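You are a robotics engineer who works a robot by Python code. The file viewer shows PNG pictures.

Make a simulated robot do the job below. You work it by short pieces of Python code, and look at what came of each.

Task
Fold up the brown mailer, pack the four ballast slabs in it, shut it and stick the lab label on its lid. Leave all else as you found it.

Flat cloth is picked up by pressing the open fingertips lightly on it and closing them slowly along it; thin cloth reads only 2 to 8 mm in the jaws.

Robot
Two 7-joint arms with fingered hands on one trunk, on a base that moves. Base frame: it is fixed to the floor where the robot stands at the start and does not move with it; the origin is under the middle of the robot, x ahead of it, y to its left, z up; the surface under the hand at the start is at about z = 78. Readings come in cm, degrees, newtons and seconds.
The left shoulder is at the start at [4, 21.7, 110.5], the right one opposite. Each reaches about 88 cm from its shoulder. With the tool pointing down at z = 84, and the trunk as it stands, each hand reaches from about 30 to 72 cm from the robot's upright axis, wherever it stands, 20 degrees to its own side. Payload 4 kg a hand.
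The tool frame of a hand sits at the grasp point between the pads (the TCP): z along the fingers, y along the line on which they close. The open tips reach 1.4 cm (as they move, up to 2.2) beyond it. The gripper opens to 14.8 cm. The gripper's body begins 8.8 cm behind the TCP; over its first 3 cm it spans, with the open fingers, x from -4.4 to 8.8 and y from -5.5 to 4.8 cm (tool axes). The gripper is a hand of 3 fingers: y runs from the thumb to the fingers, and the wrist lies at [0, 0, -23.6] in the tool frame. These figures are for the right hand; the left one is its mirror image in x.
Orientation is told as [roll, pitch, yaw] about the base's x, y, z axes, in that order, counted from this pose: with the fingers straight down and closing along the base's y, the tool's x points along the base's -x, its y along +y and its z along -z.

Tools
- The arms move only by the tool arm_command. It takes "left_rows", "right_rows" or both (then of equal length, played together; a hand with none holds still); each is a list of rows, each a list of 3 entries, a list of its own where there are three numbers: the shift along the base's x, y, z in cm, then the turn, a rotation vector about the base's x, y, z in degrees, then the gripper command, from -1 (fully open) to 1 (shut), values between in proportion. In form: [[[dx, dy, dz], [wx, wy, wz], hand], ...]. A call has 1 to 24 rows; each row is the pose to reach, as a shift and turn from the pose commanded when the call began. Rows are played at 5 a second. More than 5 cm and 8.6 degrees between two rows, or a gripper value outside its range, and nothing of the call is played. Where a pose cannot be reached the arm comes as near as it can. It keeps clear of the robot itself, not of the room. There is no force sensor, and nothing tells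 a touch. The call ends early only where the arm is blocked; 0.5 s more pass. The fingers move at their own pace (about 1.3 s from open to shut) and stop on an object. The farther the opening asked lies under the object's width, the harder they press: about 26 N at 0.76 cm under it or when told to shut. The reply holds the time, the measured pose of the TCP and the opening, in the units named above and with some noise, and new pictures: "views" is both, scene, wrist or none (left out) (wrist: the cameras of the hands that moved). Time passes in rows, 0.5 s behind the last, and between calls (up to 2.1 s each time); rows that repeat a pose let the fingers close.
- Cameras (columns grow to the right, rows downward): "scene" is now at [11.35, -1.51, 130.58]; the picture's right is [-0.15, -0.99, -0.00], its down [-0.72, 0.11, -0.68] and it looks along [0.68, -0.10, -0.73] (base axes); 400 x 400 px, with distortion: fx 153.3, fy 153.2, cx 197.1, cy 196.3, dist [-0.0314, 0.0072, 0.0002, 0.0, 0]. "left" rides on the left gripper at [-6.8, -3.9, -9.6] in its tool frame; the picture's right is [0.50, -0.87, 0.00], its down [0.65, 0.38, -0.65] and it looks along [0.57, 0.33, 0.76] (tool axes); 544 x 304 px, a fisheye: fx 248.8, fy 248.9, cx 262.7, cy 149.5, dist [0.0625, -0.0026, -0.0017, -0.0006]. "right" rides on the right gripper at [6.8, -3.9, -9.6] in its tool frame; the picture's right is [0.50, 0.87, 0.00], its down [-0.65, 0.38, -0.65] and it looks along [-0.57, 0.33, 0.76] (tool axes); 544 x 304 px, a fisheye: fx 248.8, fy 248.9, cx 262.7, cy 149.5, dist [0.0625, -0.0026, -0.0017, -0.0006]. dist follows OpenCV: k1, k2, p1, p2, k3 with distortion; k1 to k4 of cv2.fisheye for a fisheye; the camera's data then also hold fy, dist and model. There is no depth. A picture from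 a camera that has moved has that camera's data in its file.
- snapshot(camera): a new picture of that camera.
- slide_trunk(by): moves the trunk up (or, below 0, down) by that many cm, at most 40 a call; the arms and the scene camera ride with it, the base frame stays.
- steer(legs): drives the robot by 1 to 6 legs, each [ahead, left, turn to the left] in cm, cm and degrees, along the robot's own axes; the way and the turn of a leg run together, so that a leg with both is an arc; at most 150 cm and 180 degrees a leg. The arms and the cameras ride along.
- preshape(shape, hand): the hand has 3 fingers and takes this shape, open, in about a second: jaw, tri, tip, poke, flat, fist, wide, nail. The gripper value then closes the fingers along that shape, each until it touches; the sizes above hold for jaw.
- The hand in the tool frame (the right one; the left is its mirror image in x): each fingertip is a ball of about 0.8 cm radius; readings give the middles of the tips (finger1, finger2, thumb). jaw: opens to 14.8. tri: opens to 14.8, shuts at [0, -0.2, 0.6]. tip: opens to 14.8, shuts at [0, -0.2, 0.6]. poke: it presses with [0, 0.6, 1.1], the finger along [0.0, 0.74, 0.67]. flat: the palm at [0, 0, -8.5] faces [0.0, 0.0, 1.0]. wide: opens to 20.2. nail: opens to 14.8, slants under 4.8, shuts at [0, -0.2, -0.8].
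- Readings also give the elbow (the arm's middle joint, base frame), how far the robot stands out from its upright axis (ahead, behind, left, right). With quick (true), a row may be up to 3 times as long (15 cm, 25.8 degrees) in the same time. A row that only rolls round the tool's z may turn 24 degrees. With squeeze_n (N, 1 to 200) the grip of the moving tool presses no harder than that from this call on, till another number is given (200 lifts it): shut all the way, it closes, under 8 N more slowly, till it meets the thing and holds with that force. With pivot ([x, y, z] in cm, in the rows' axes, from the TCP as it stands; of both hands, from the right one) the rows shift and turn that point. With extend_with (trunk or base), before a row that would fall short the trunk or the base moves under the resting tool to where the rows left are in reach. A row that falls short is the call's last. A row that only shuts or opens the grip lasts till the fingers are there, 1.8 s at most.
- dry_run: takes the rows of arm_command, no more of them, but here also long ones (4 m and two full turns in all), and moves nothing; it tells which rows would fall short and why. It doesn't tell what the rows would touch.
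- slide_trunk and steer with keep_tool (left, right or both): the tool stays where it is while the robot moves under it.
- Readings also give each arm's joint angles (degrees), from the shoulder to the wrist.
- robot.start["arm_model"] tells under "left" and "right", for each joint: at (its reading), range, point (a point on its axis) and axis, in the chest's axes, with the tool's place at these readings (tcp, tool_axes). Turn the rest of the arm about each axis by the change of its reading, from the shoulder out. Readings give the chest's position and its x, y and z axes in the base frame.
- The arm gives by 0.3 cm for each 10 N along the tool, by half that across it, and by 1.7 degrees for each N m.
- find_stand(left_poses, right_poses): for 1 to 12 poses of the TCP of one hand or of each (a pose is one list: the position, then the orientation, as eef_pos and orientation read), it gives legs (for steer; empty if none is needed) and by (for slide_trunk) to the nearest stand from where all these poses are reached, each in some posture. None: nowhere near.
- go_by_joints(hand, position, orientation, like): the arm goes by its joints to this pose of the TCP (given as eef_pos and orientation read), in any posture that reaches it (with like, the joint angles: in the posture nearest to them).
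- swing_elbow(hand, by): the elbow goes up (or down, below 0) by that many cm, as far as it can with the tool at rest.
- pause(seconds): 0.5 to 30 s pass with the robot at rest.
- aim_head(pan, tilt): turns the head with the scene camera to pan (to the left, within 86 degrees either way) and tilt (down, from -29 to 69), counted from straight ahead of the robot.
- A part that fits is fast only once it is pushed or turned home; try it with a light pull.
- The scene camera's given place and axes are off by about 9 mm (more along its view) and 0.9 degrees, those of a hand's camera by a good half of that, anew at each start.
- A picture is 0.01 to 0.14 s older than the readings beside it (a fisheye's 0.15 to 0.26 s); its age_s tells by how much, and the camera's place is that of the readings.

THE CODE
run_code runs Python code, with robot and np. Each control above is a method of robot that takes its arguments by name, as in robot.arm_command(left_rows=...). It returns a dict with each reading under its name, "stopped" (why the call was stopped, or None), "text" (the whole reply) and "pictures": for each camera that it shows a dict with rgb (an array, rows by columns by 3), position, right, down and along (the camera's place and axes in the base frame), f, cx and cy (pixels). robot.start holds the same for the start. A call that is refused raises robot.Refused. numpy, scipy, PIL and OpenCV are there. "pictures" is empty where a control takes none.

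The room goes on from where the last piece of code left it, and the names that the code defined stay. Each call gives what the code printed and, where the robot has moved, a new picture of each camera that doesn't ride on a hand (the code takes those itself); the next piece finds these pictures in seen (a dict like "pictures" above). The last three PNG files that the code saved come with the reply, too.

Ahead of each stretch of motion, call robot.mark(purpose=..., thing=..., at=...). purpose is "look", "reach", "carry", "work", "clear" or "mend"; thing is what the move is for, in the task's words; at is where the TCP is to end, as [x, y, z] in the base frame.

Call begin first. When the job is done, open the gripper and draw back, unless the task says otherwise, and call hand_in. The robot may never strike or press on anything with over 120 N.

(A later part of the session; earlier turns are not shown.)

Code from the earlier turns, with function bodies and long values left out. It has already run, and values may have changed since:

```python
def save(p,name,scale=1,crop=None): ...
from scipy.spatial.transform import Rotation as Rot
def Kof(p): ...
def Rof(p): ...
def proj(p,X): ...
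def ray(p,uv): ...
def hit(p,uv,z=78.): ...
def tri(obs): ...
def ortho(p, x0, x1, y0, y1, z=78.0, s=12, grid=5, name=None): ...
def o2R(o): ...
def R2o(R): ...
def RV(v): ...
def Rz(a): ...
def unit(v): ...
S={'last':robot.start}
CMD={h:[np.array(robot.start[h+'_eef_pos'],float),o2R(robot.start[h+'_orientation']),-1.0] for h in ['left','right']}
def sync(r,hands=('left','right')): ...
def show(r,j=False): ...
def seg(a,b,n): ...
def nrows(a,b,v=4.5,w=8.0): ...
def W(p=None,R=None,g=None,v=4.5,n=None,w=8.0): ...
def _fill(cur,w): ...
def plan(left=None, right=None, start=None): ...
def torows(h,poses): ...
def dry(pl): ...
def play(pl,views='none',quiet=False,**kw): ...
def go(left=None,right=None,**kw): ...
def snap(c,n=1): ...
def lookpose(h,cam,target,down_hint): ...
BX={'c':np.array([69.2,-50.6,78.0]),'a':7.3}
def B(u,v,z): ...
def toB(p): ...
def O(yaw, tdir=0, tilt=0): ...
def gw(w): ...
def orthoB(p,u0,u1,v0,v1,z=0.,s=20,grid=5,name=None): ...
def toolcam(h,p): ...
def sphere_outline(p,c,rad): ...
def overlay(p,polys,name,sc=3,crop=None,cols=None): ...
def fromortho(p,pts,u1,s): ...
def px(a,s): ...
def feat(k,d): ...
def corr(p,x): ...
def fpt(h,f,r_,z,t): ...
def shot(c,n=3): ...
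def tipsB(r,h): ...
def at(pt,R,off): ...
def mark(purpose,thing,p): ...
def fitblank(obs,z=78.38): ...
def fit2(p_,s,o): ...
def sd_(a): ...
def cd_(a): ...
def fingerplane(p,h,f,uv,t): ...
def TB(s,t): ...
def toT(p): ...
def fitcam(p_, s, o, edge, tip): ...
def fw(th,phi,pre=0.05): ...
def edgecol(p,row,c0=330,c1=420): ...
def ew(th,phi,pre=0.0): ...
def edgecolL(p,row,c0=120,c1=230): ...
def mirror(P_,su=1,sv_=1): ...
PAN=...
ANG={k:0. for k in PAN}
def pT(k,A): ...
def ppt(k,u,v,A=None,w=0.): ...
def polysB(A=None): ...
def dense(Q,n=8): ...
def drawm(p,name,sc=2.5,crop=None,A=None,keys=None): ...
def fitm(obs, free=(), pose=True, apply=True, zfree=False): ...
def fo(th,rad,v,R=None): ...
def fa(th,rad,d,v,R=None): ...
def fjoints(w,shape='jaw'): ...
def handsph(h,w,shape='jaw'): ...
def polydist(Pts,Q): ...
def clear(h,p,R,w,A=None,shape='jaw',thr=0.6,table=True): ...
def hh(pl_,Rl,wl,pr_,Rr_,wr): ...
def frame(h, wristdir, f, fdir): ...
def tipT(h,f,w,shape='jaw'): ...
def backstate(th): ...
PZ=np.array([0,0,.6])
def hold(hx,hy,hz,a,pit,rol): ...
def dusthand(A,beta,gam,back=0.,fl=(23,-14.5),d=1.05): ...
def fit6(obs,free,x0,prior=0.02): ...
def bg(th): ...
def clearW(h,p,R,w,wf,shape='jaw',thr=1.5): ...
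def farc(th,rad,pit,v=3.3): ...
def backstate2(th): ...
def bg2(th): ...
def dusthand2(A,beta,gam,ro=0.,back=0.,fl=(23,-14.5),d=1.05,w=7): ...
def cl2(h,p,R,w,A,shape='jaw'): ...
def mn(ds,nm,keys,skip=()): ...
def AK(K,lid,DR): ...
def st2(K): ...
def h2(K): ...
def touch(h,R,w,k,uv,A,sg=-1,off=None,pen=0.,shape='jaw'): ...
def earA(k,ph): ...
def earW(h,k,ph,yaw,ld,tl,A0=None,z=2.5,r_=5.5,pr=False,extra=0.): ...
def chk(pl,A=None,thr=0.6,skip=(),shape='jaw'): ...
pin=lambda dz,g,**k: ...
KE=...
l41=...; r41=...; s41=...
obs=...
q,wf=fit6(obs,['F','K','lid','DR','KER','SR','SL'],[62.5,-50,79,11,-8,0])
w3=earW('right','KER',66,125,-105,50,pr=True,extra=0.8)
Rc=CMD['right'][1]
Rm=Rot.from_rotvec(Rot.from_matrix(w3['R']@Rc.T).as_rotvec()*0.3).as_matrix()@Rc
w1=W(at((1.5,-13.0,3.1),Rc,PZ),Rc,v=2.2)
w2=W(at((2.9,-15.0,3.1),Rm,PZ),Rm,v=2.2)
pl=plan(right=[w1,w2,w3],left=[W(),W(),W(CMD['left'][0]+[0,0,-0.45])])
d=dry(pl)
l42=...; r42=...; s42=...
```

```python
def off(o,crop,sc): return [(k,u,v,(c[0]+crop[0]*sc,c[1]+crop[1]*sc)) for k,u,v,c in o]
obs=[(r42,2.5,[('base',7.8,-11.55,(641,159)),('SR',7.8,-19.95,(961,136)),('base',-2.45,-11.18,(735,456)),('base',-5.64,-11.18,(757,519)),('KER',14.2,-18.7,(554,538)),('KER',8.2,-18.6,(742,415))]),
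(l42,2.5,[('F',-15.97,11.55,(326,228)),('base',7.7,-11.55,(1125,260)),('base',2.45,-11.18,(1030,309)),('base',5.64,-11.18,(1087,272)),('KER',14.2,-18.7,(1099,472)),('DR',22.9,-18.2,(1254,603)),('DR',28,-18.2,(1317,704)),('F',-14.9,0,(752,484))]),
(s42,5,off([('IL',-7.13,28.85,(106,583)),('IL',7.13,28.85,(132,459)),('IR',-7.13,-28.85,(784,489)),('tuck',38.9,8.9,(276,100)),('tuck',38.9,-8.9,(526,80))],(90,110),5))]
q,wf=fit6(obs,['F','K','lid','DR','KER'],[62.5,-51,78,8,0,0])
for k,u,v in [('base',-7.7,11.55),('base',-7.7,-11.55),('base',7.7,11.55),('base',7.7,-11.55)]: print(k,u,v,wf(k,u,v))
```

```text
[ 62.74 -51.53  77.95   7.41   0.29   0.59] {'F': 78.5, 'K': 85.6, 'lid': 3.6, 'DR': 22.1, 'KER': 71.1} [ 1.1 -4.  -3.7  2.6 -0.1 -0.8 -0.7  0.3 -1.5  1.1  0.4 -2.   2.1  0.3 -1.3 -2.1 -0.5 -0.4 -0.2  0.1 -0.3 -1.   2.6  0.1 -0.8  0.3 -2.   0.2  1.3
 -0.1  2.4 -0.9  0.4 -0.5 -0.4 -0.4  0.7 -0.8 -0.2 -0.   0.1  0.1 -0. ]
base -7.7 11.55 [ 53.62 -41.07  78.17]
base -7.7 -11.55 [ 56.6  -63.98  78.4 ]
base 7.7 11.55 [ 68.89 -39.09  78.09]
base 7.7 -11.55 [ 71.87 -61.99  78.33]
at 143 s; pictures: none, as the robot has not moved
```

```python
BX['c']=np.array([62.74,-51.53,78.]);BX['a']=7.4;ANG.update(F=78.5,K=85.6,lid=3.6,DR=22,KER=71)
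d=robot.dry_run(right_rows=[[[0,0,0],[0,0,0],1]],left_rows=[[[0,0,0],[0,0,0],1]]);print(d['text'])
r=S['last']
for h in ('left','right'):
    print(h,'meas',np.round([B(*t) for t in tipsB(r,h)],2).tolist())
    print(h,'cmd ',np.round([CMD[h][0]+CMD[h][1]@np.array(t) for t in r[h+'_fingertips']],2).tolist())
```

```text
every row is in reach
left fingertips at the last pose, as now bent (base frame): [[52.8, -47.6, 83.4], [52.8, -48.6, 83.6], [54.1, -48.1, 83.6]]
right fingertips at the last pose, as now bent (base frame): [[69.7, -65.5, 80.7], [69.0, -65.0, 81.2], [69.9, -65.0, 81.5]]
left meas [[52.8, -47.72, 83.77], [52.8, -48.66, 84.06], [54.08, -48.19, 84.05]]
left cmd  [[52.77, -47.53, 83.34], [52.77, -48.47, 83.62], [54.04, -48.01, 83.62]]
right meas [[69.74, -65.47, 80.59], [69.05, -64.96, 81.07], [69.97, -65.04, 81.33]]
right cmd  [[69.66, -66.15, 80.66], [68.97, -65.65, 81.15], [69.88, -65.73, 81.41]]
at 143 s; pictures: scene
```

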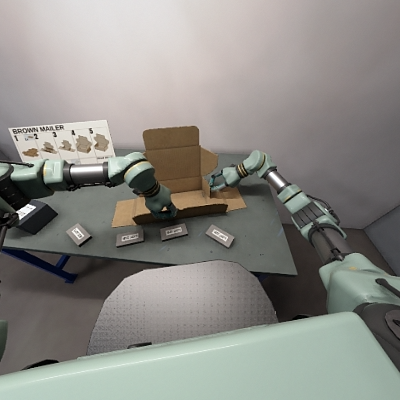

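```python
import re,json
def resync(h):
    d=robot.dry_run(**{h+'_rows':[[[0,0,0],[0,0,0],float(CMD[h][2])]]})
    T=np.array(json.loads(re.search(h+r' fingertips.*?: (\[\[.*?\]\])',d['text']).group(1)))
    o=(T-np.array([CMD[h][0]+CMD[h][1]@np.array(t) for t in S['last'][h+'_fingertips']])).mean(0)
    CMD[h][0]=CMD[h][0]+o;print('resync',h,np.round(o,2))
resync('right');print(S['last']['right_fingertips'],S['last']['left_fingertips'])
ws=[]
for ph,yaw,ld,tl in ((88,120,-106,51),(108,116,-109,52),(130,112,-112,52)):
    w_=earW('right','KER',ph,yaw,ld,tl,pr=True,r_=5.3);ws.append(w_)
    A=earA('KER',ph);A['DR']=26;ds,nm=cl2('right',w_['p'],w_['R'],0,A);print('   ',mn(ds,nm,['DR','lid']),mn(ds,nm,['table','IR']),mn(ds,nm,['K','FER']))
pl=plan(right=ws);d=dry(pl)
```

```text
resync right [0.03 0.68 0.06]
[[0.49, 0.23, 0.6], [-0.49, 0.2, 0.63], [0.08, -0.55, 0.46]] [[-0.59, 0.46, 0.43], [0.39, 0.5, 0.37], [-0.01, -0.8, 0.43]]
KER 88 [  2.7 -13.    3.2] f2tip 1.28 {} 53.5
    (2.3, 'DR:thL2') (1.5, 'table:f1L1') (3.4, 'K:thL1')
KER 108 [  2.5 -11.1   3.2] thtip 1.25 {} 52.1
    (2.0, 'DR:thL2') (1.5, 'table:f1L1') (3.0, 'K:thL2')
KER 130 [ 2.9 -9.2  3.2] thtip 1.41 {} 51.3
    (1.7, 'DR:thL3') (1.4, 'table:f1L1') (2.3, 'K:thL2')
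4 rows; every row is in reach
right fingertips at the last pose, as now bent (base frame): [[66.9, -60.6, 80.7], [66.4, -60.0, 81.3], [67.3, -60.2, 81.5]]
at 143 s; pictures: scene
```

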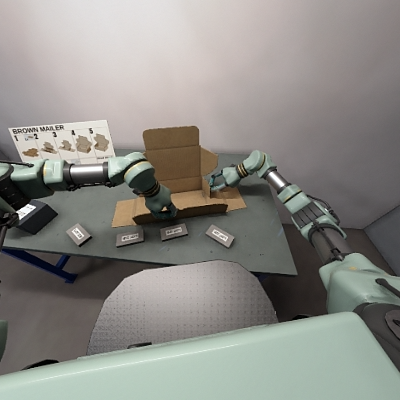

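```python
ws[-1]=earW('right','KER',132,112,-112,52,r_=5.3)
for w_ in ws: w_['v']=1.8
mark('work','brown mailer: back right ear',ws[-1]['p'])
r=go(right=ws)
s43=shot('scene');r43=shot('right');l43=shot('left');A=earA('KER',130)
drawm(s43,'c.png',5,(90,110,290,250),A=A);drawm(r43,'a.png',2.5,A=A);drawm(l43,'b.png',2.5,A=A)
print(tipsB(r,'right'),tipsB(r,'left'))
```

```text
t 144.9 stopped None
  left [ 53.23 -48.16  84.38] [-6.6, 13.8, 92.7] w 0.61 err [ 0.03 -0.19  0.43] 0.2 ('J', [91.7, 28.8, -98.3, 110.6, -118.3, 80.0, 57.8], 'elb', [40.65, -16.76, 111.38])
  right [ 66.77 -60.69  81.4 ] [-40.8, -34.8, 132.3] w 0.01 err [-0.01 -0.11 -0.14] 0.7 ('J', [45.6, 32.0, -38.5, 87.6, -120.1, 78.3, -15.5], 'elb', [39.09, -93.25, 89.88])
[[ 3.03 -9.53  2.62]
 [ 2.6  -8.84  3.18]
 [ 3.45 -9.25  3.36]] [[-9.37  5.06  5.77]
 [-9.49  4.13  6.06]
 [-8.16  4.43  6.05]]
at 145 s; pictures: scene, c.png, a.png, b.png
```

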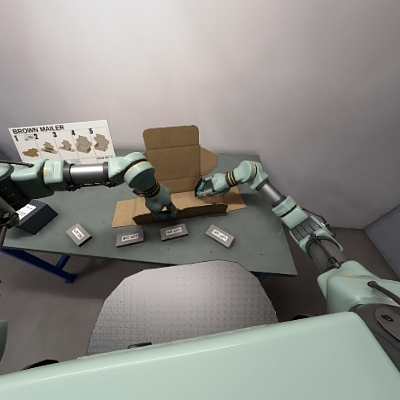

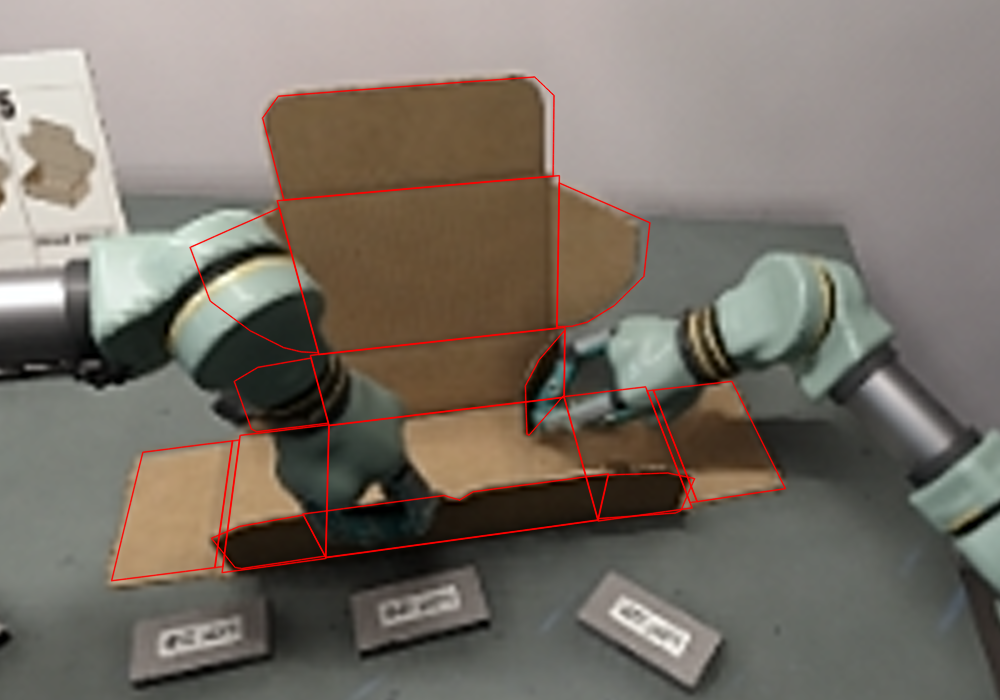

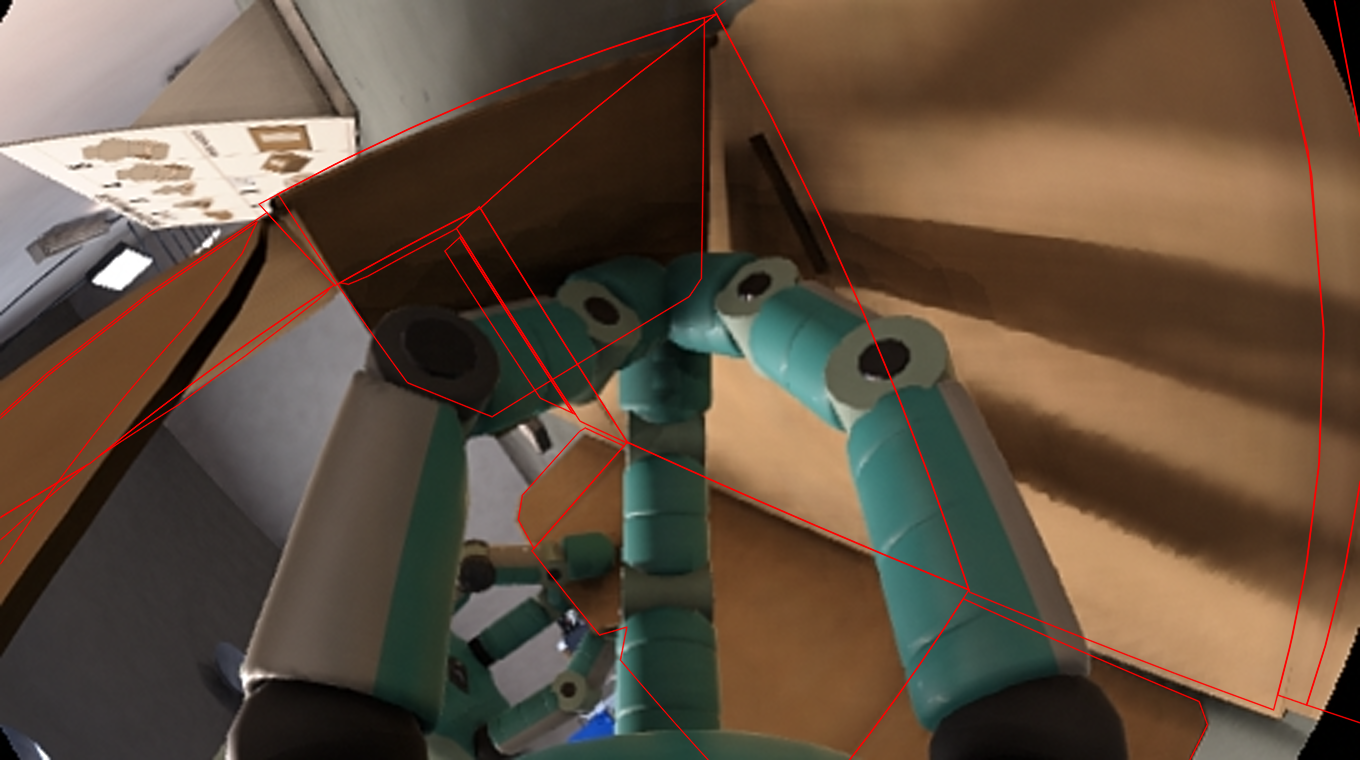

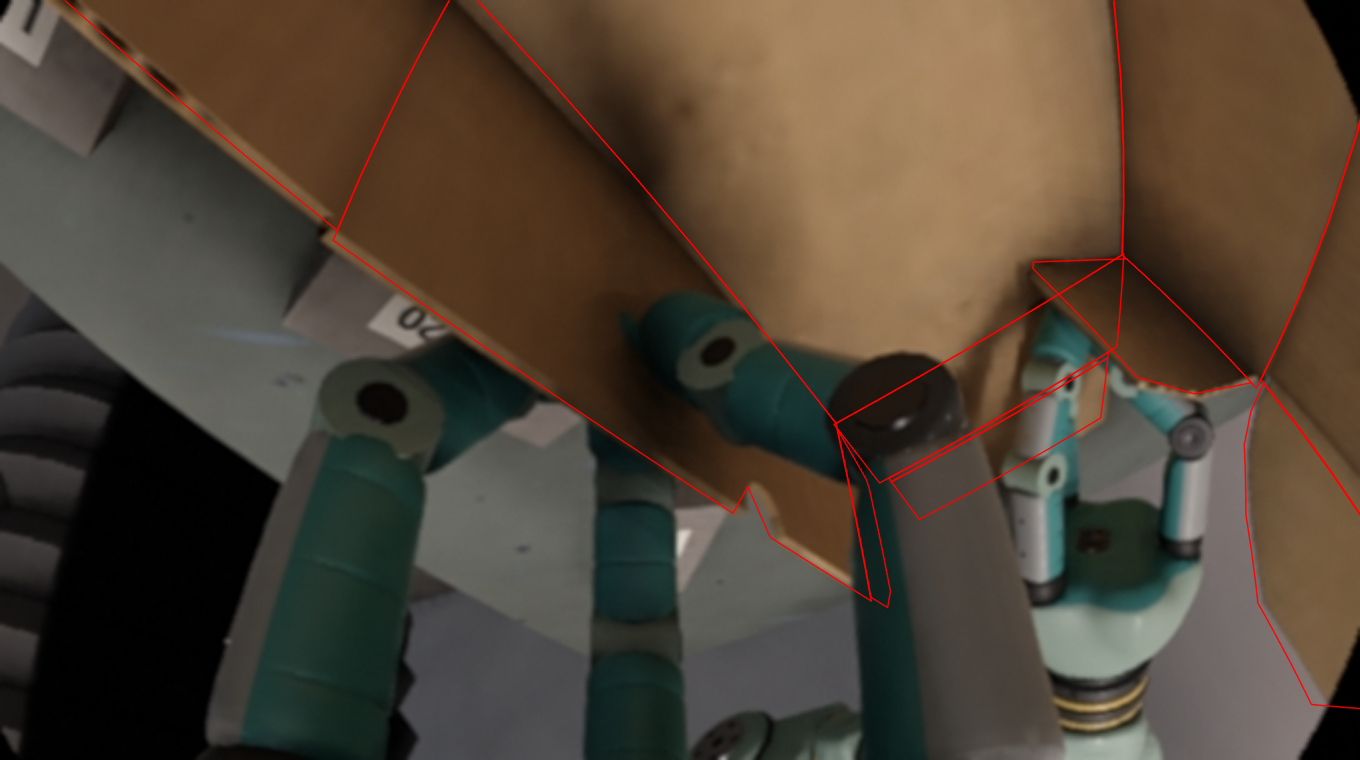

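```python
ANG['KER']=88
FE=[]
for ph,yaw,ld,tl in ((-4,45,-125,45),(20,42,-122,45),(44,38,-114,44),(66,34,-106,42),(88,30,-98,40),(110,30,-90,38),(132,30,-82,36)):
    w_=earW('right','FER',ph,yaw,ld,tl,pr=True,r_=5.3);FE.append(w_);w_['v']=2.0
    A=earA('FER',ph);ds,nm=cl2('right',w_['p'],w_['R'],0,A);print('   ',mn(ds,nm,['DR','lid']),mn(ds,nm,['table','IR']),mn(ds,nm,['KER']),mn(ds,nm,['F']),hh(CMD['left'][0],CMD['left'][1],0.5,w_['p'],w_['R'],0))
o1=earW('right','KER',105,110,-110,52,r_=5.3);o1['v']=3
o2=W(at((2.2,-15.5,3.3),O(100,-110,50),PZ),O(100,-110,50),v=3.5)
o3=W(at((-3,-21,3.4),O(75,-112,48),PZ),O(75,-112,48))
o4=W(at((-10.8,-21,3.2),O(52,-120,46),PZ),O(52,-120,46))
o5=W(FE[0]['p']+Rz(BX['a'])@[-1.0,0,0],FE[0]['R'],v=3)
pl=plan(right=[o1,o2,o3,o4,o5]);chk(pl,skip=('KER',),thr=1.0);d=dry(plan(right=[o1,o2,o3,o4,o5]+FE))
```

```text
FER -4 [-10.7 -16.7   2.2] thL1 2.18 {} 36.6
    (17.6, 'DR:thL2') (1.0, 'table:f1tip') (11.1, 'KER:thtip') (3.9, 'F:f2L1') (16.8, 'f2L2', 'f2L2')
FER 20 [ -7.9 -17.1   2.8] f2L1 1.57 {} 39.9
    (14.7, 'DR:f2L2') (1.6, 'table:f1tip') (8.8, 'KER:f2tip') (3.8, 'F:f2L1') (17.6, 'f2L2', 'f2L2')
FER 44 [ -6.  -16.7   3.2] f2L1 1.97 {} 43.6
    (12.0, 'DR:f2L2') (2.1, 'table:f1tip') (7.0, 'KER:f2tip') (4.4, 'F:f2tip') (17.9, 'f2L2', 'f2L1')
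FER 66 [ -4.2 -15.5   3.6] f2L1 1.99 {} 46.9
    (9.4, 'DR:f2L3') (2.4, 'table:thtip') (4.6, 'KER:f2L1') (4.1, 'F:f1L1') (17.4, 'f2L1', 'f2L1')
FER 88 [ -3.1 -13.3   3.8] f2L1 1.61 {} 49.6
    (6.5, 'DR:body') (2.6, 'table:thtip') (2.2, 'KER:f2L1') (3.0, 'F:f1L1') (16.1, 'f2L1', 'f2L1')
FER 110 [ -2.9 -10.9   3.8] f2tip 1.28 {} 51.3
    (4.8, 'DR:body') (2.6, 'table:thtip') (1.8, 'KER:f2L2') (1.9, 'F:f1L2') (14.1, 'f2L1', 'f1L1')
FER 132 [-3.3 -9.2  3.7] f1L1 1.55 {} 52.5
    (3.9, 'DR:body') (2.5, 'table:thtip') (1.7, 'KER:thL2') (1.2, 'F:f1L2') (12.3, 'thL1', 'f2L1')
8  right [ -8.4 -21.4   3.7] {'FER:f2L1': 0.6, 'FER:f2L2': 0.8, 'FER:f2tip': 0.9}
11  right [-11.9 -17.    2.7] {'FER:thL1': 0.9}
24 rows; every row is in reach
right fingertips at the last pose, as now bent (base frame): [[60.1, -61.2, 81.7], [60.9, -60.6, 81.9], [61.0, -61.5, 81.5]]
at 145 s; pictures: scene
```

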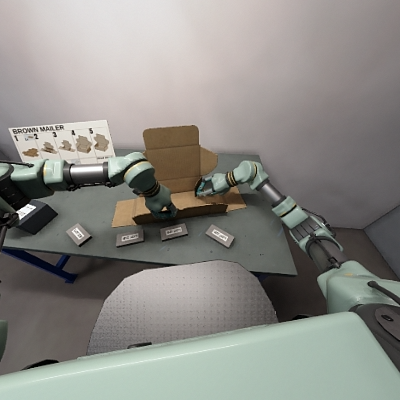

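```python
o3['p']=at((-3,-21.7,3.4),o3['R'],PZ);o4['p']=at((-11,-21.7,3.2),o4['R'],PZ)
mark('reach','brown mailer: front right ear',o5['p']);go(right=[o1,o2,o3,o4,o5],quiet=True)
l44=shot('left');drawm(l44,'d.png',2.5)
mark('work','brown mailer: front right ear',FE[-1]['p']);r=go(right=FE)
s45=shot('scene');r45=shot('right');A=earA('FER',130)
drawm(s45,'c.png',5,(90,110,290,250),A=A);drawm(r45,'a.png',2.5,A=A)
print(tipsB(r,'right'),tipsB(r,'left'))
```

```text
t 150.9 stopped None
  left [ 53.21 -48.18  84.37] [-6.5, 13.8, 92.6] w 0.61 err [ 0.01 -0.21  0.42] 0.2 ('J', [91.8, 28.8, -98.3, 110.7, -118.3, 80.2, 57.9], 'elb', [40.28, -16.68, 110.98])
  right [ 60.51 -61.55  82.25] [34.2, -12.5, 33.3] w 0.01 err [-0.21 -0.17  0.02] 0.4 ('J', [55.4, 29.1, -44.2, 84.2, -129.4, 112.0, 64.6], 'elb', [42.72, -91.13, 93.28])
[[-4.09 -9.35  3.79]
 [-3.22 -8.93  3.96]
 [-3.35 -9.79  3.56]] [[-9.39  5.04  5.76]
 [-9.51  4.11  6.05]
 [-8.18  4.41  6.04]]
at 151 s; pictures: scene, d.png, c.png, a.png
```

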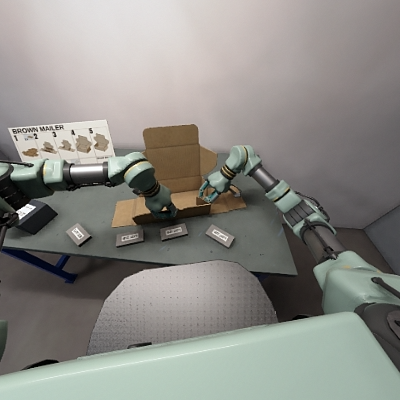

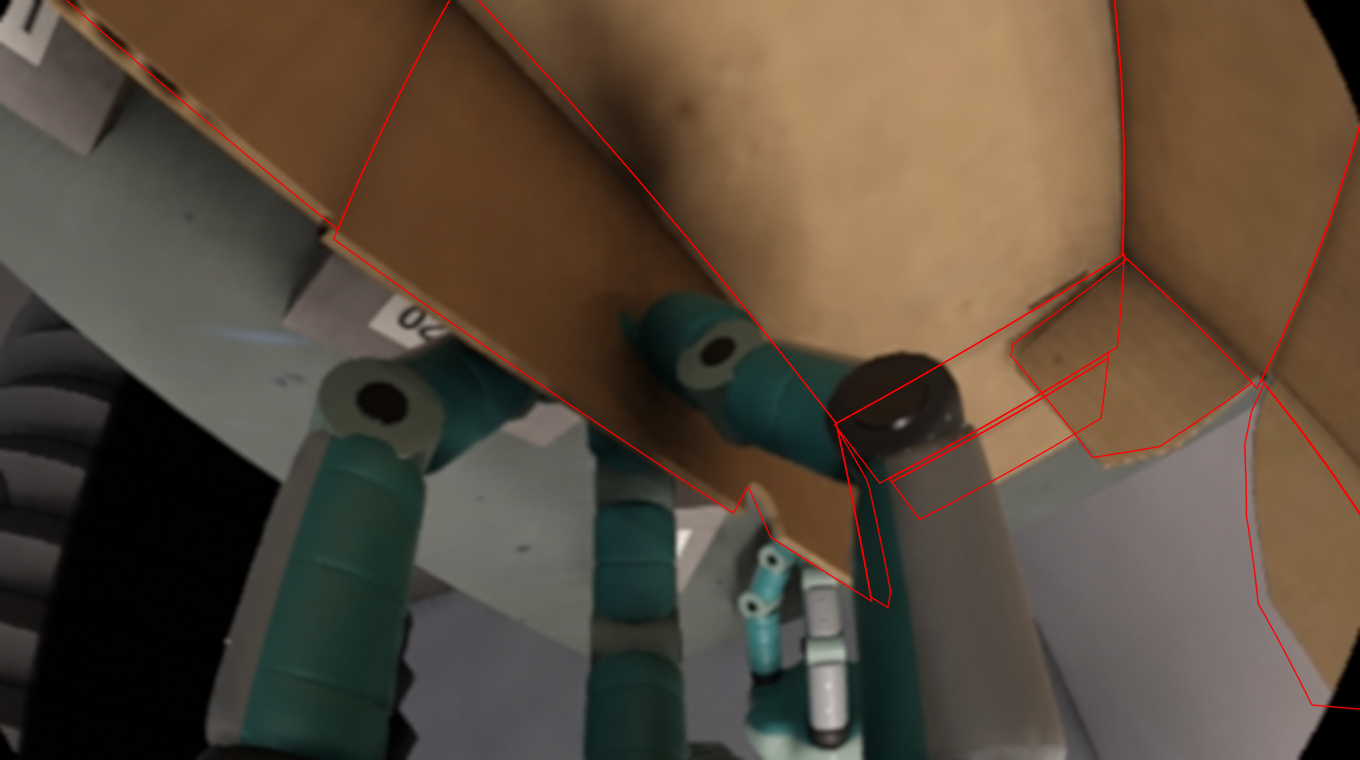

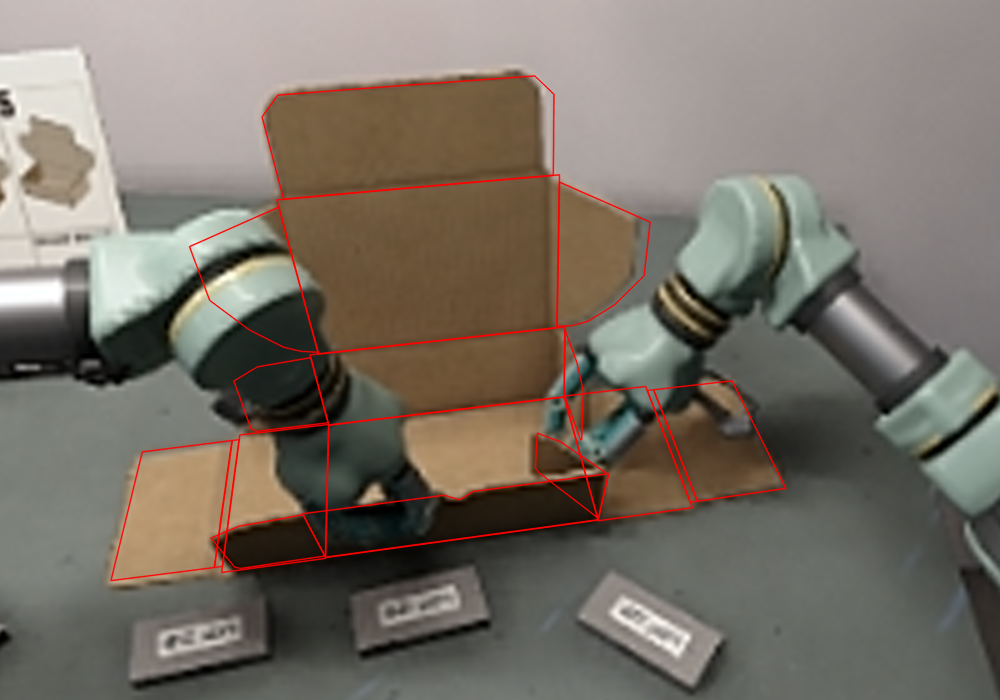

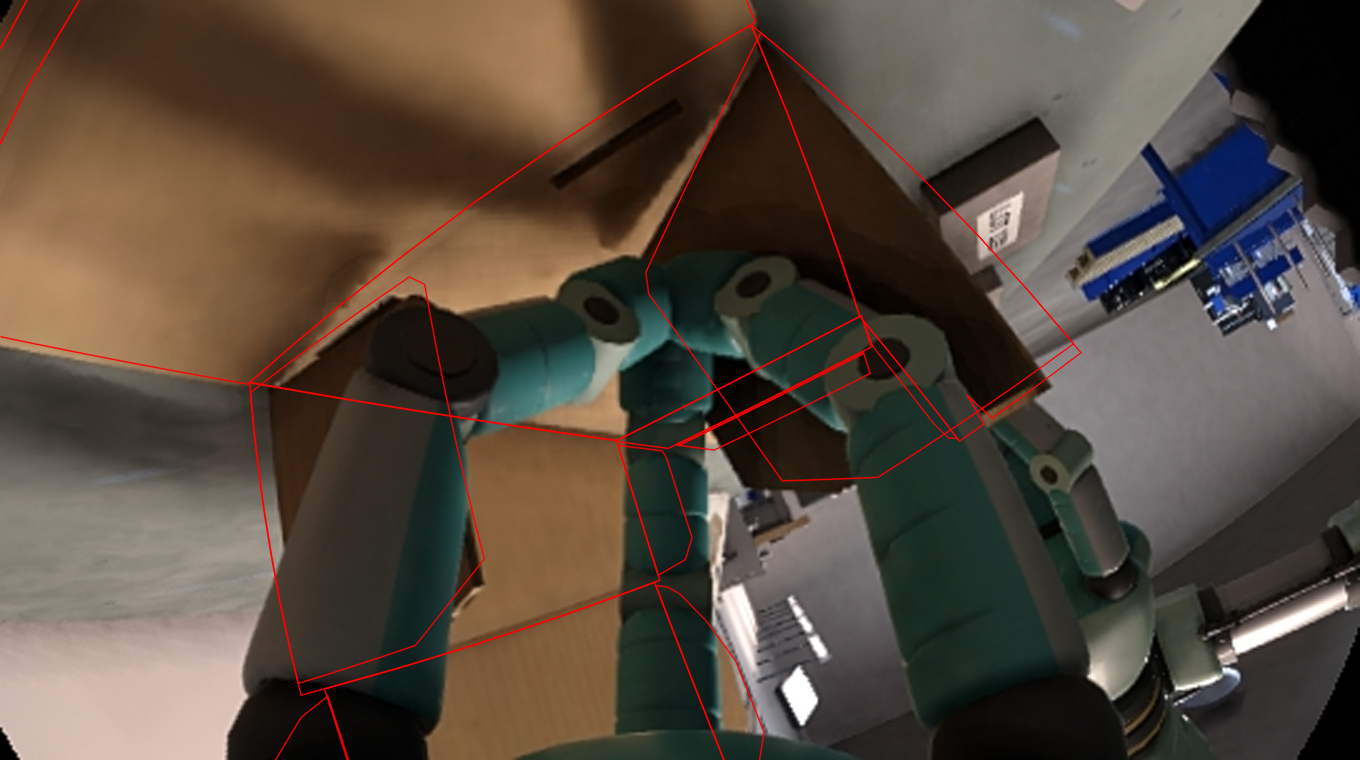

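```python
l45=shot('left');s45=shot('scene',6)
save(l45,'a.png',6,(400,90,544,304));save(s45,'b.png',12,(185,115,245,205))
```

```text
at 151 s; pictures: a.png, b.png
```

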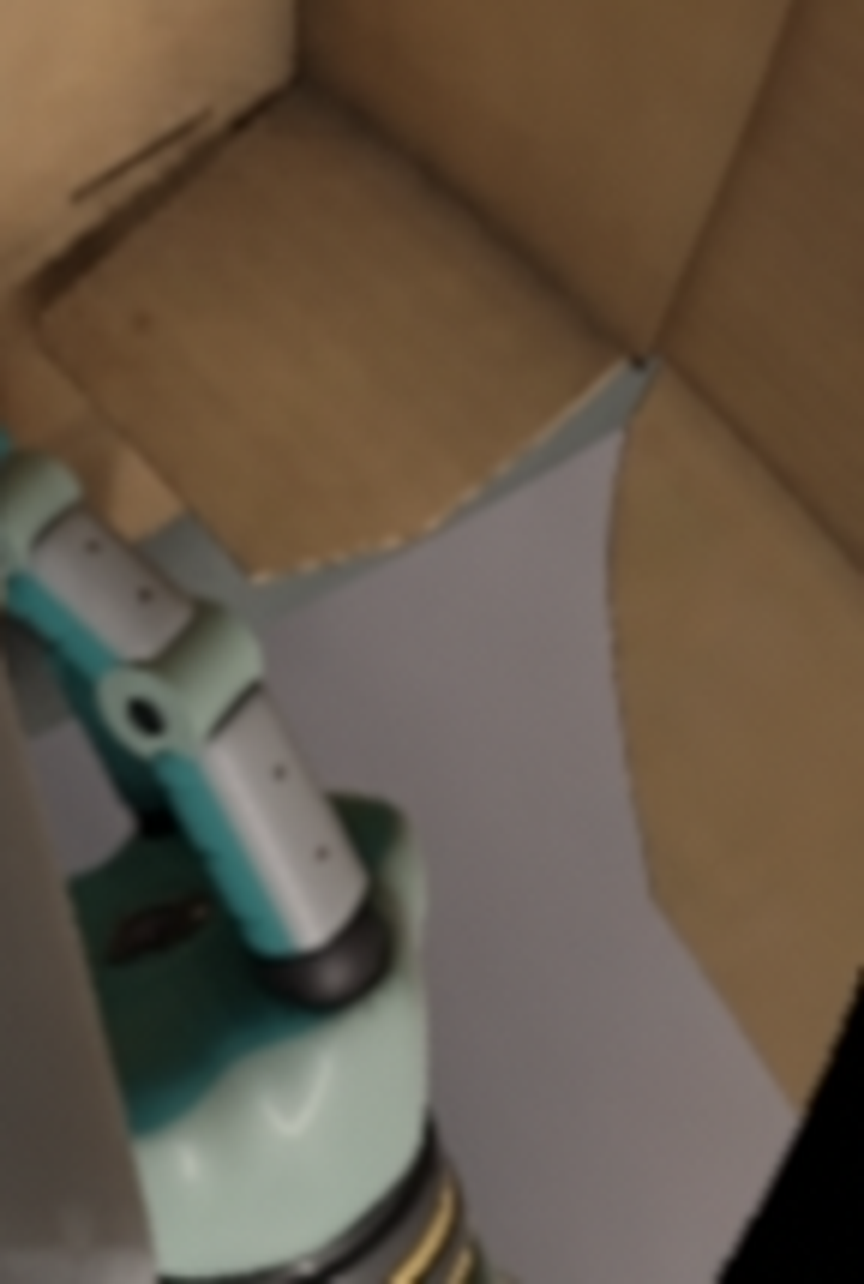

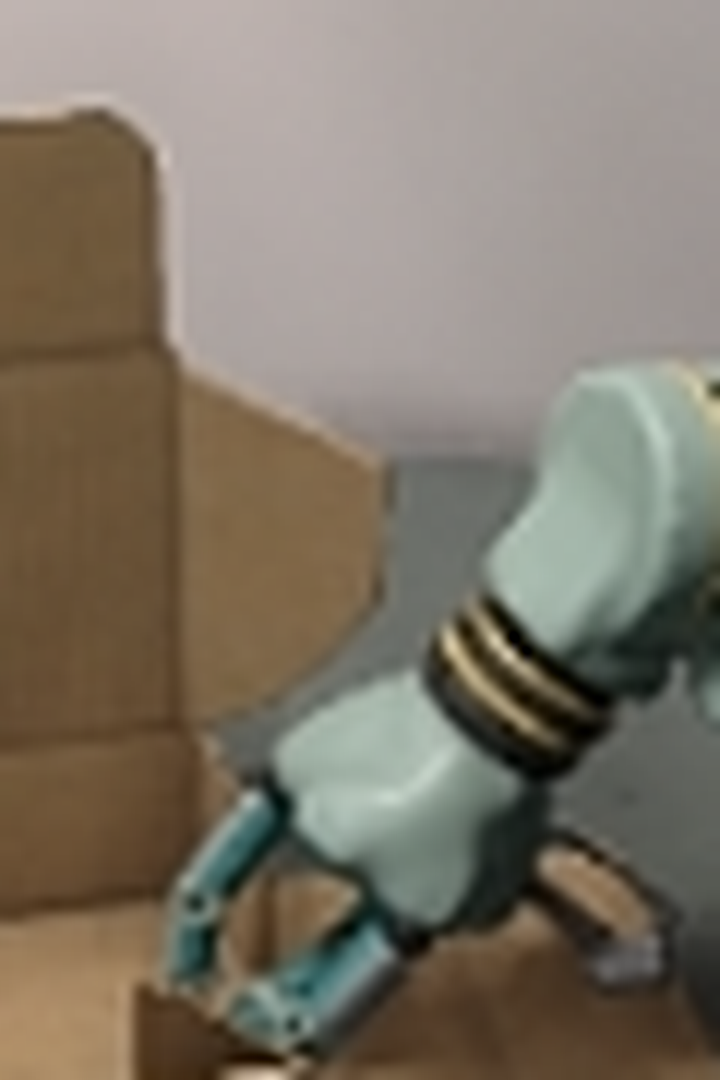

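```python
L_=lambda c:(c[0]+2400,c[1]+540);S_=lambda c:(c[0]+185*12,c[1]+115*12)
for nm,a,b in (('22.9',(652,895),(381,595)),('28',(800,1116),(388,462)),('hinge',(657,352),(190,728))):
    X,e=tri([(l45,px(L_(a),6)),(s45,px(S_(b),12))]);print(nm,np.round(toB(X),2),np.round(e,2))
ANG['FER']=130
fitm([(l45,6,[('DR',22.9,-18.2,L_((652,895))),('DR',28,-18.2,L_((800,1116))),('lid',16.15,-10.75,L_((657,352))),('base',7.7,-11.55,L_((303,78))),('base',2.45,-11.18,L_((72,200))),('base',5.64,-11.18,L_((212,110))),('KER',14.2,-18.7,L_((250,584))),('KER',15.45,-16.3,L_((420,540)))]),
(s45,12,[('DR',22.9,-18.2,S_((381,595))),('DR',28,-18.2,S_((388,462))),('lid',16.15,-10.75,S_((190,728))),('tuck',37.5,-10.3,S_((155,150))),('lid',31.2,-10.6,S_((170,347)))]),
(s45,5,[('IL',-7.13,28.85,(108,584)),('IL',7.13,28.85,(135,457)),('IR',-7.13,-28.85,(784,487)),('IR',7.13,-28.85,(733,380))],(90,110)),
(r45,2.5,[('base',-2.45,-11.18,(556,184)),('base',-5.64,-11.18,(680,104)),('base',7.8,-11.55,(272,386))])],['K','lid','DR','KER'])
print([np.round(ppt('DR',u,v),1) for u,v in PAN['DR'][3]])
```

```text
22.9 [  6.   -16.86  15.62] [0. 0.]
28 [  6.58 -16.83  20.51] [0.04 0.04]
hinge [  8.67 -10.55   8.62] [0.22 0.22]
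pose [ 62.47 -51.09] 7.89 {'K': 82.6, 'lid': 4.1, 'DR': 23.0, 'KER': 80.6} dz [0.2  0.   0.1  0.17] res [ 1.5  0.7  0.3  3.8  0.4  0.1 -0.9 -2.4 -0.4 -1.1 -0.2 -0.6  1.1 -0.5 -0.9  0.2  0.6 -0.4  1.1 -0.3 -1.3 -0.7  1.1  0.3  0.5  0.2 -1.3  0.3 -0.1
 -0.6 -0.9  0.1 -1.9 -0.  -0.2 -0.4  0.8 -0.8 -2.4  1.7]
[array([  8.8, -10.8,   8.8]), array([  8.2, -12.1,   9.2]), array([  7.7, -13.4,   9.9]), array([  7. , -15.5,  12.1]), array([  6.3, -17.6,  15.6]), array([  6.5, -17.6,  20.7]), array([  9.6, -10.8,  23.1])]
at 151 s; pictures: none, as the robot has not moved
```

```python
ANG.update(FER=86,KER=84)
def couple(ph,slack=0.,out=0.,fwd=0.5,lean=14):
    A=earA('DR',ph);Rp,tp=pT('DR',A)
    a=ppt('DR',26.3,-11.3,A,w=-0.95-slack);b=ppt('DR',24.2,-16.5,A,w=0.95+slack)
    sh=np.array([-fwd,0,0])-Rp[:,1]*out
    a=a+sh;b=b+sh;e=unit(b-a);L=np.linalg.norm(b-a);rt=L/3**.5;w=2*(rt-.8)
    up=unit(np.array([0,0,1.])-e*e[2]);fr=np.cross(e,up)
    if fr[0]>0: fr=-fr
    wd=up*cd_(lean)+fr*sd_(lean);fr2=fr*cd_(lean)-up*sd_(lean)
    c=(a+b)/2+fr2*rt/2
    R=frame('right',wd,'f2',a-c)
    return W(at(c,R,PZ),R,gw(w),v=3),A,w,b
for ph,sl,out in ((23,1.0,8),(23,1.0,4),(23,1.0,0),(23,0,0),(5,0,0),(-20,0,0),(2,0.9,0),(2,0.9,8)):
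    w_,A,w,b=couple(ph,sl,out,fwd=0.5 if sl==0 else 0);R=w_['R']
    print(ph,sl,out,round(w,1),np.round(toB(w_['p']+R@tipT('right','th',w))-b,2),clear('right',w_['p'],R,w,A,thr=1.2),round(np.linalg.norm(w_['p']-23.6*R[:,2]-[12.8,-78,110.5]),1),R2o(R))
```

```text
23 1.0 8 6.3 [ 0. -0.  0.] {} 49.5 [  6.56 -19.39 -25.45]
23 1.0 4 6.3 [ 0. -0.  0.] {'DR:f2tip': 1.1, 'DR:f2L1': 1.2} 51.3 [  6.56 -19.39 -25.45]
23 1.0 0 6.3 [-0. -0.  0.] {'tuck:f2L3': 0.1, 'lid:f2L3': 0.6, 'lid:f2L2': 1.0, 'DR:thtip': 1.0, 'DR:f2tip': 1.1, 'lid:f2tip': 1.1, 'DR:f2L2': 1.1} 53.4 [  6.56 -19.39 -25.45]
23 0 0 5.2 [ 0. -0.  0.] {'DR:f2L2': -0.4, 'DR:f2tip': -0.4, 'lid:f2L2': -0.3, 'DR:f2L1': -0.3, 'lid:f2L1': -0.1, 'lid:f2tip': -0.1, 'tuck:f2L2': 0.1} 50.9 [  9.86 -20.93 -10.15]
5 0 0 5.2 [ 0. -0.  0.] {'DR:f2L2': -0.5, 'lid:f2L2': -0.5, 'DR:f2tip': -0.4, 'DR:f2L1': -0.4, 'lid:f2L1': -0.3, 'lid:f2tip': -0.2, 'tuck:f2L2': -0.1} 51.9 [ 10.68 -21.3    7.32]
-20 0 0 5.2 [0. 0. 0.] {'DR:f2L2': -0.5, 'lid:f2L2': -0.5, 'tuck:f2L2': -0.4, 'DR:f2tip': -0.4, 'DR:f2L1': -0.3, 'lid:f2L1': -0.3, 'lid:f2tip': -0.3} 55.5 [ 12.03 -21.9   31.65]
2 0.9 0 6.2 [-0.  0.  0.] {'tuck:f2L3': 0.1, 'lid:f2L3': 0.6, 'lid:f2L2': 0.9, 'tuck:f2L2': 0.9, 'DR:f2L2': 0.9, 'DR:f2tip': 0.9, 'DR:thtip': 1.0} 52.9 [  7.65 -19.91  -3.7 ]
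2 0.9 8 6.2 [ 0. -0.  0.] {} 52.3 [  7.65 -19.91  -3.7 ]
at 151 s; pictures: none, as the robot has not moved
```

```python
cp=lambda ph,sl=0,out=0,fwd=0.4: couple(ph,sl,out,fwd if sl==0 else 0,lean=5)[0]
o1=earW('right','FER',106,30,-90,38,r_=5.3);o1['v']=3
o2=W(at((-2.6,-15.5,4.6),O(25,-100,38),PZ),O(25,-100,38),1,v=3.5)
o3=W(at((-0.5,-19,11),O(10,-105,32),PZ),O(10,-105,32),0.7)
o4=cp(23,1.1,7.5);o4['v']=4.5;o5=cp(23,1.1,0)
pl=plan(right=[o1,o2,o3,o4,o5]);chk(pl,thr=0.9);d=dry(plan(right=[o1,o2,o3,o4,o5,cp(23),cp(0),cp(-20)]))
if 'every row' in d['text']:
    mark('mend','brown mailer: right dust flap, bent by the camera',o5['p'])
    r=play(pl)
    s46=shot('scene');r46=shot('right');l46=shot('left')
    drawm(s46,'c.png',5,(90,110,290,250));drawm(r46,'a.png',2.5);drawm(l46,'b.png',2.5)
```

```text
0  right [ -2.8 -11.7   4.3] {'FER:f1L1': -0.9, 'FER:thtip': -0.8, 'FER:f1tip': -0.4, 'FER:thL1': 0.1, 'FER:f1L2': 0.2, 'FER:f2tip': 0.3, 'FER:f2L1': 0.4}
1  right [ -2.8 -13.8   4.7] {'FER:f2L1': -0.2, 'FER:f2tip': 0.0, 'FER:f2L2': 0.2, 'FER:f1tip': 0.6}
7  right [  1.7 -19.1  15. ] {'DR:f2L1': 0.2, 'DR:f2L2': 0.3, 'DR:f2tip': 0.9}
8  right [  2.5 -19.   16.1] {'DR:f2L1': -0.1, 'DR:f2tip': -0.0, 'DR:f2L2': 0.1}
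9  right [  3.3 -18.9  17.3] {'DR:f2tip': 0.2, 'DR:f2L1': 0.5, 'DR:f2L2': 0.8}
23 rows; every row is in reach
right fingertips at the last pose, as now bent (base frame): [[72.0, -63.5, 95.5], [72.8, -63.0, 95.7], [72.9, -63.9, 95.5]]
t 154.4 stopped None
  left [ 53.22 -48.18  84.37] [-6.6, 13.8, 92.6] w 0.64 err [ 0.02 -0.21  0.42] 0.1 ('J', [90.2, 28.8, -98.0, 110.6, -119.8, 80.1, 58.0], 'elb', [40.28, -16.68, 110.98])
  right [ 70.95 -61.9   96.03] [10.6, -11.2, -25.8] w 6.32 err [-0.08  0.01 -0.22] 0.4 ('J', [88.7, 22.4, -72.6, 78.0, -144.1, 116.0, 134.6], 'elb', [48.79, -85.82, 111.71])
at 154 s; pictures: scene, c.png, a.png, b.png
```

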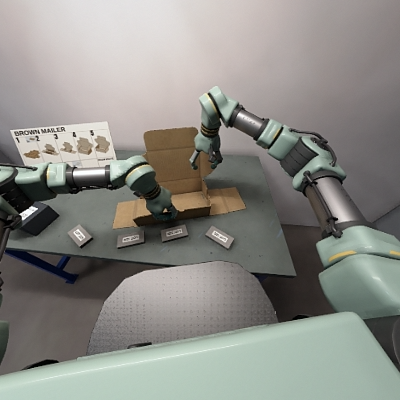

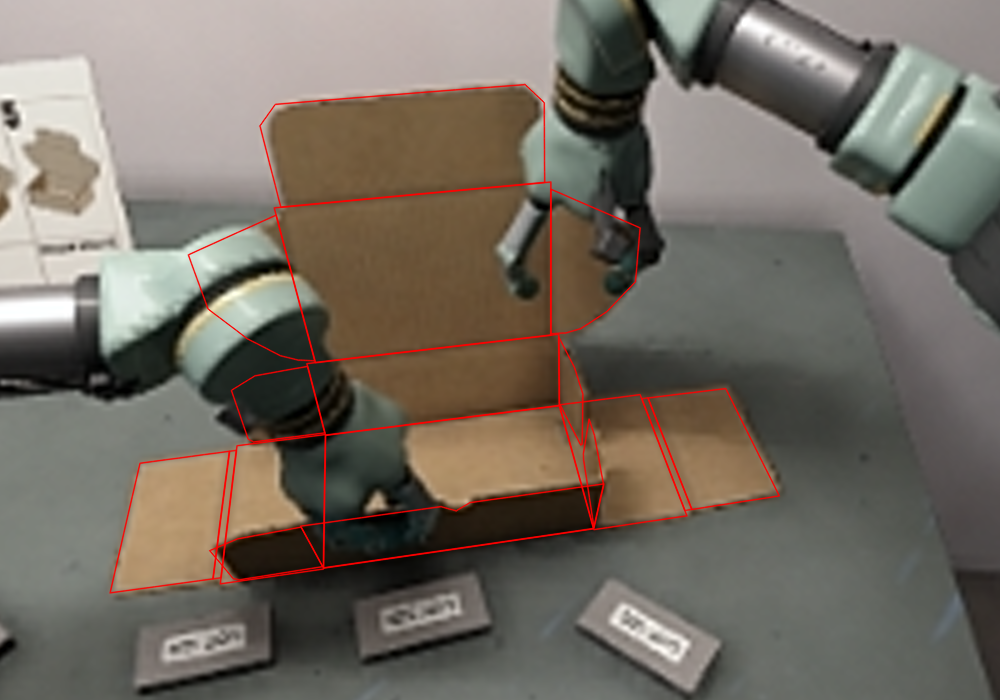

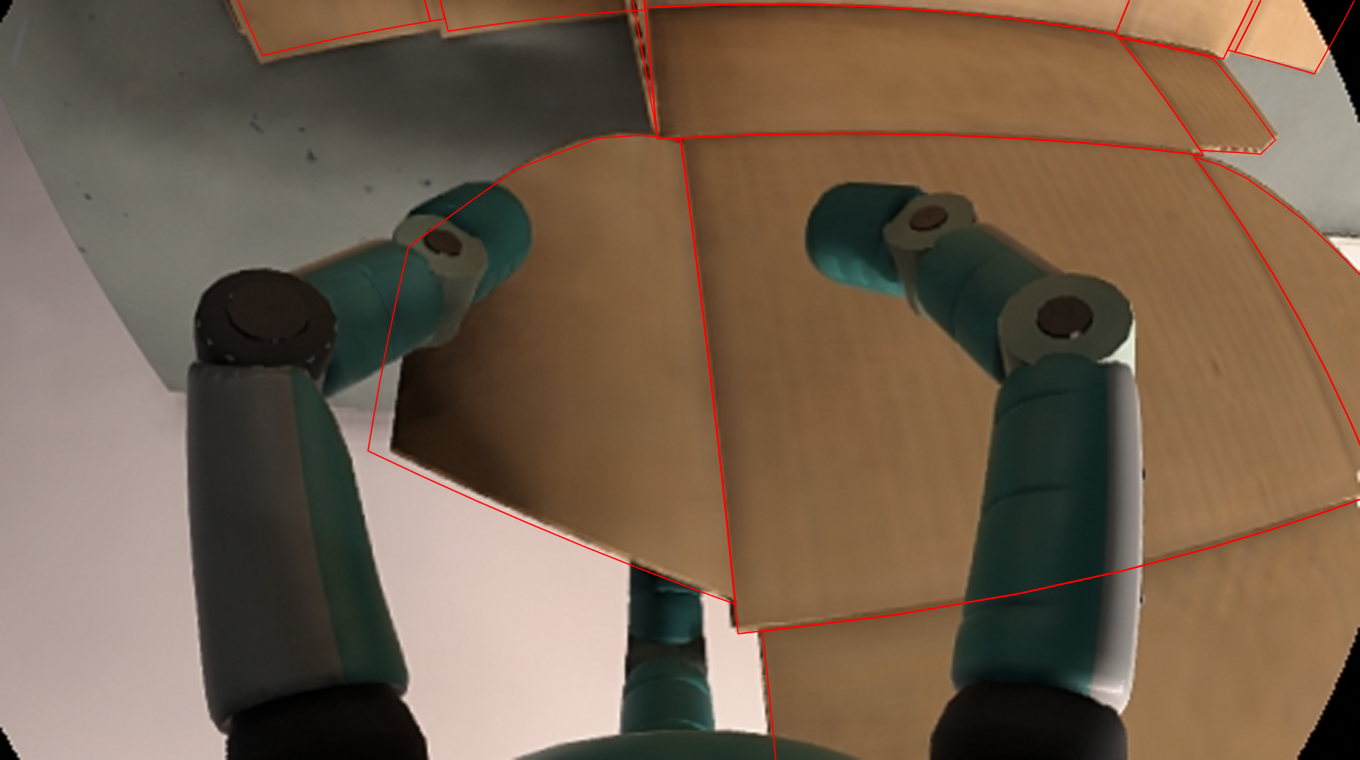

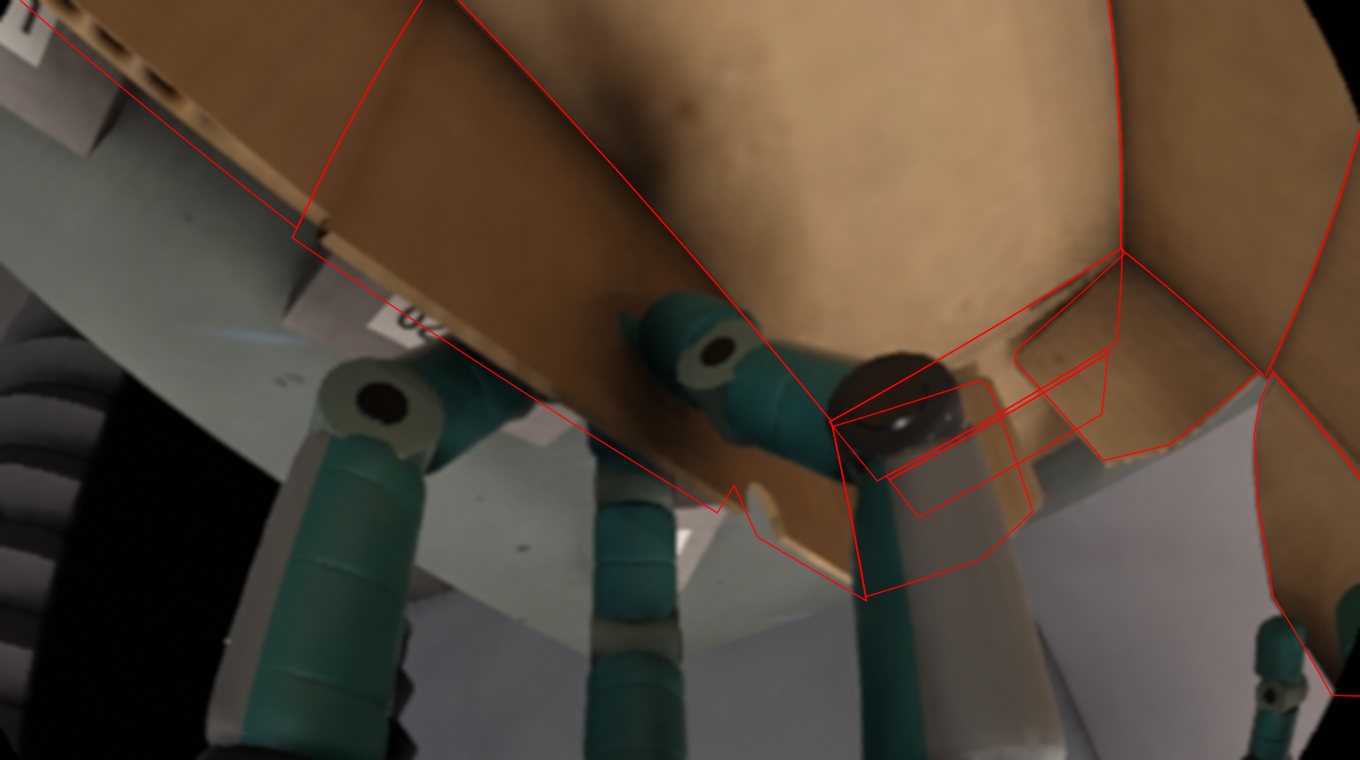

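```python
ws=[cp(20),cp(5),cp(-8),cp(-20),cp(-5),cp(3,1.0)]
mark('mend','brown mailer: right dust flap, bent by the camera',ws[3]['p'])
r=go(right=ws)
ANG['DR']=2
s47=shot('scene');r47=shot('right');l47=shot('left')
drawm(s47,'c.png',5,(90,110,290,250));drawm(r47,'a.png',2.5);drawm(l47,'b.png',2.5)
```

```text
t 158.0 stopped None
  left [ 53.22 -48.18  84.37] [-6.6, 13.9, 92.6] w 0.64 err [ 0.02 -0.21  0.42] 0.2 ('J', [90.1, 28.8, -98.0, 110.6, -119.8, 80.1, 58.0], 'elb', [40.28, -16.68, 110.98])
  right [ 71.61 -62.41  96.13] [11.7, -11.8, -4.7] w 6.28 err [-0.07  0.2  -0.05] 0.4 ('J', [89.0, 24.9, -73.1, 75.4, -134.5, 108.9, 113.3], 'elb', [48.46, -87.08, 111.66])
at 158 s; pictures: scene, c.png, a.png, b.png
```

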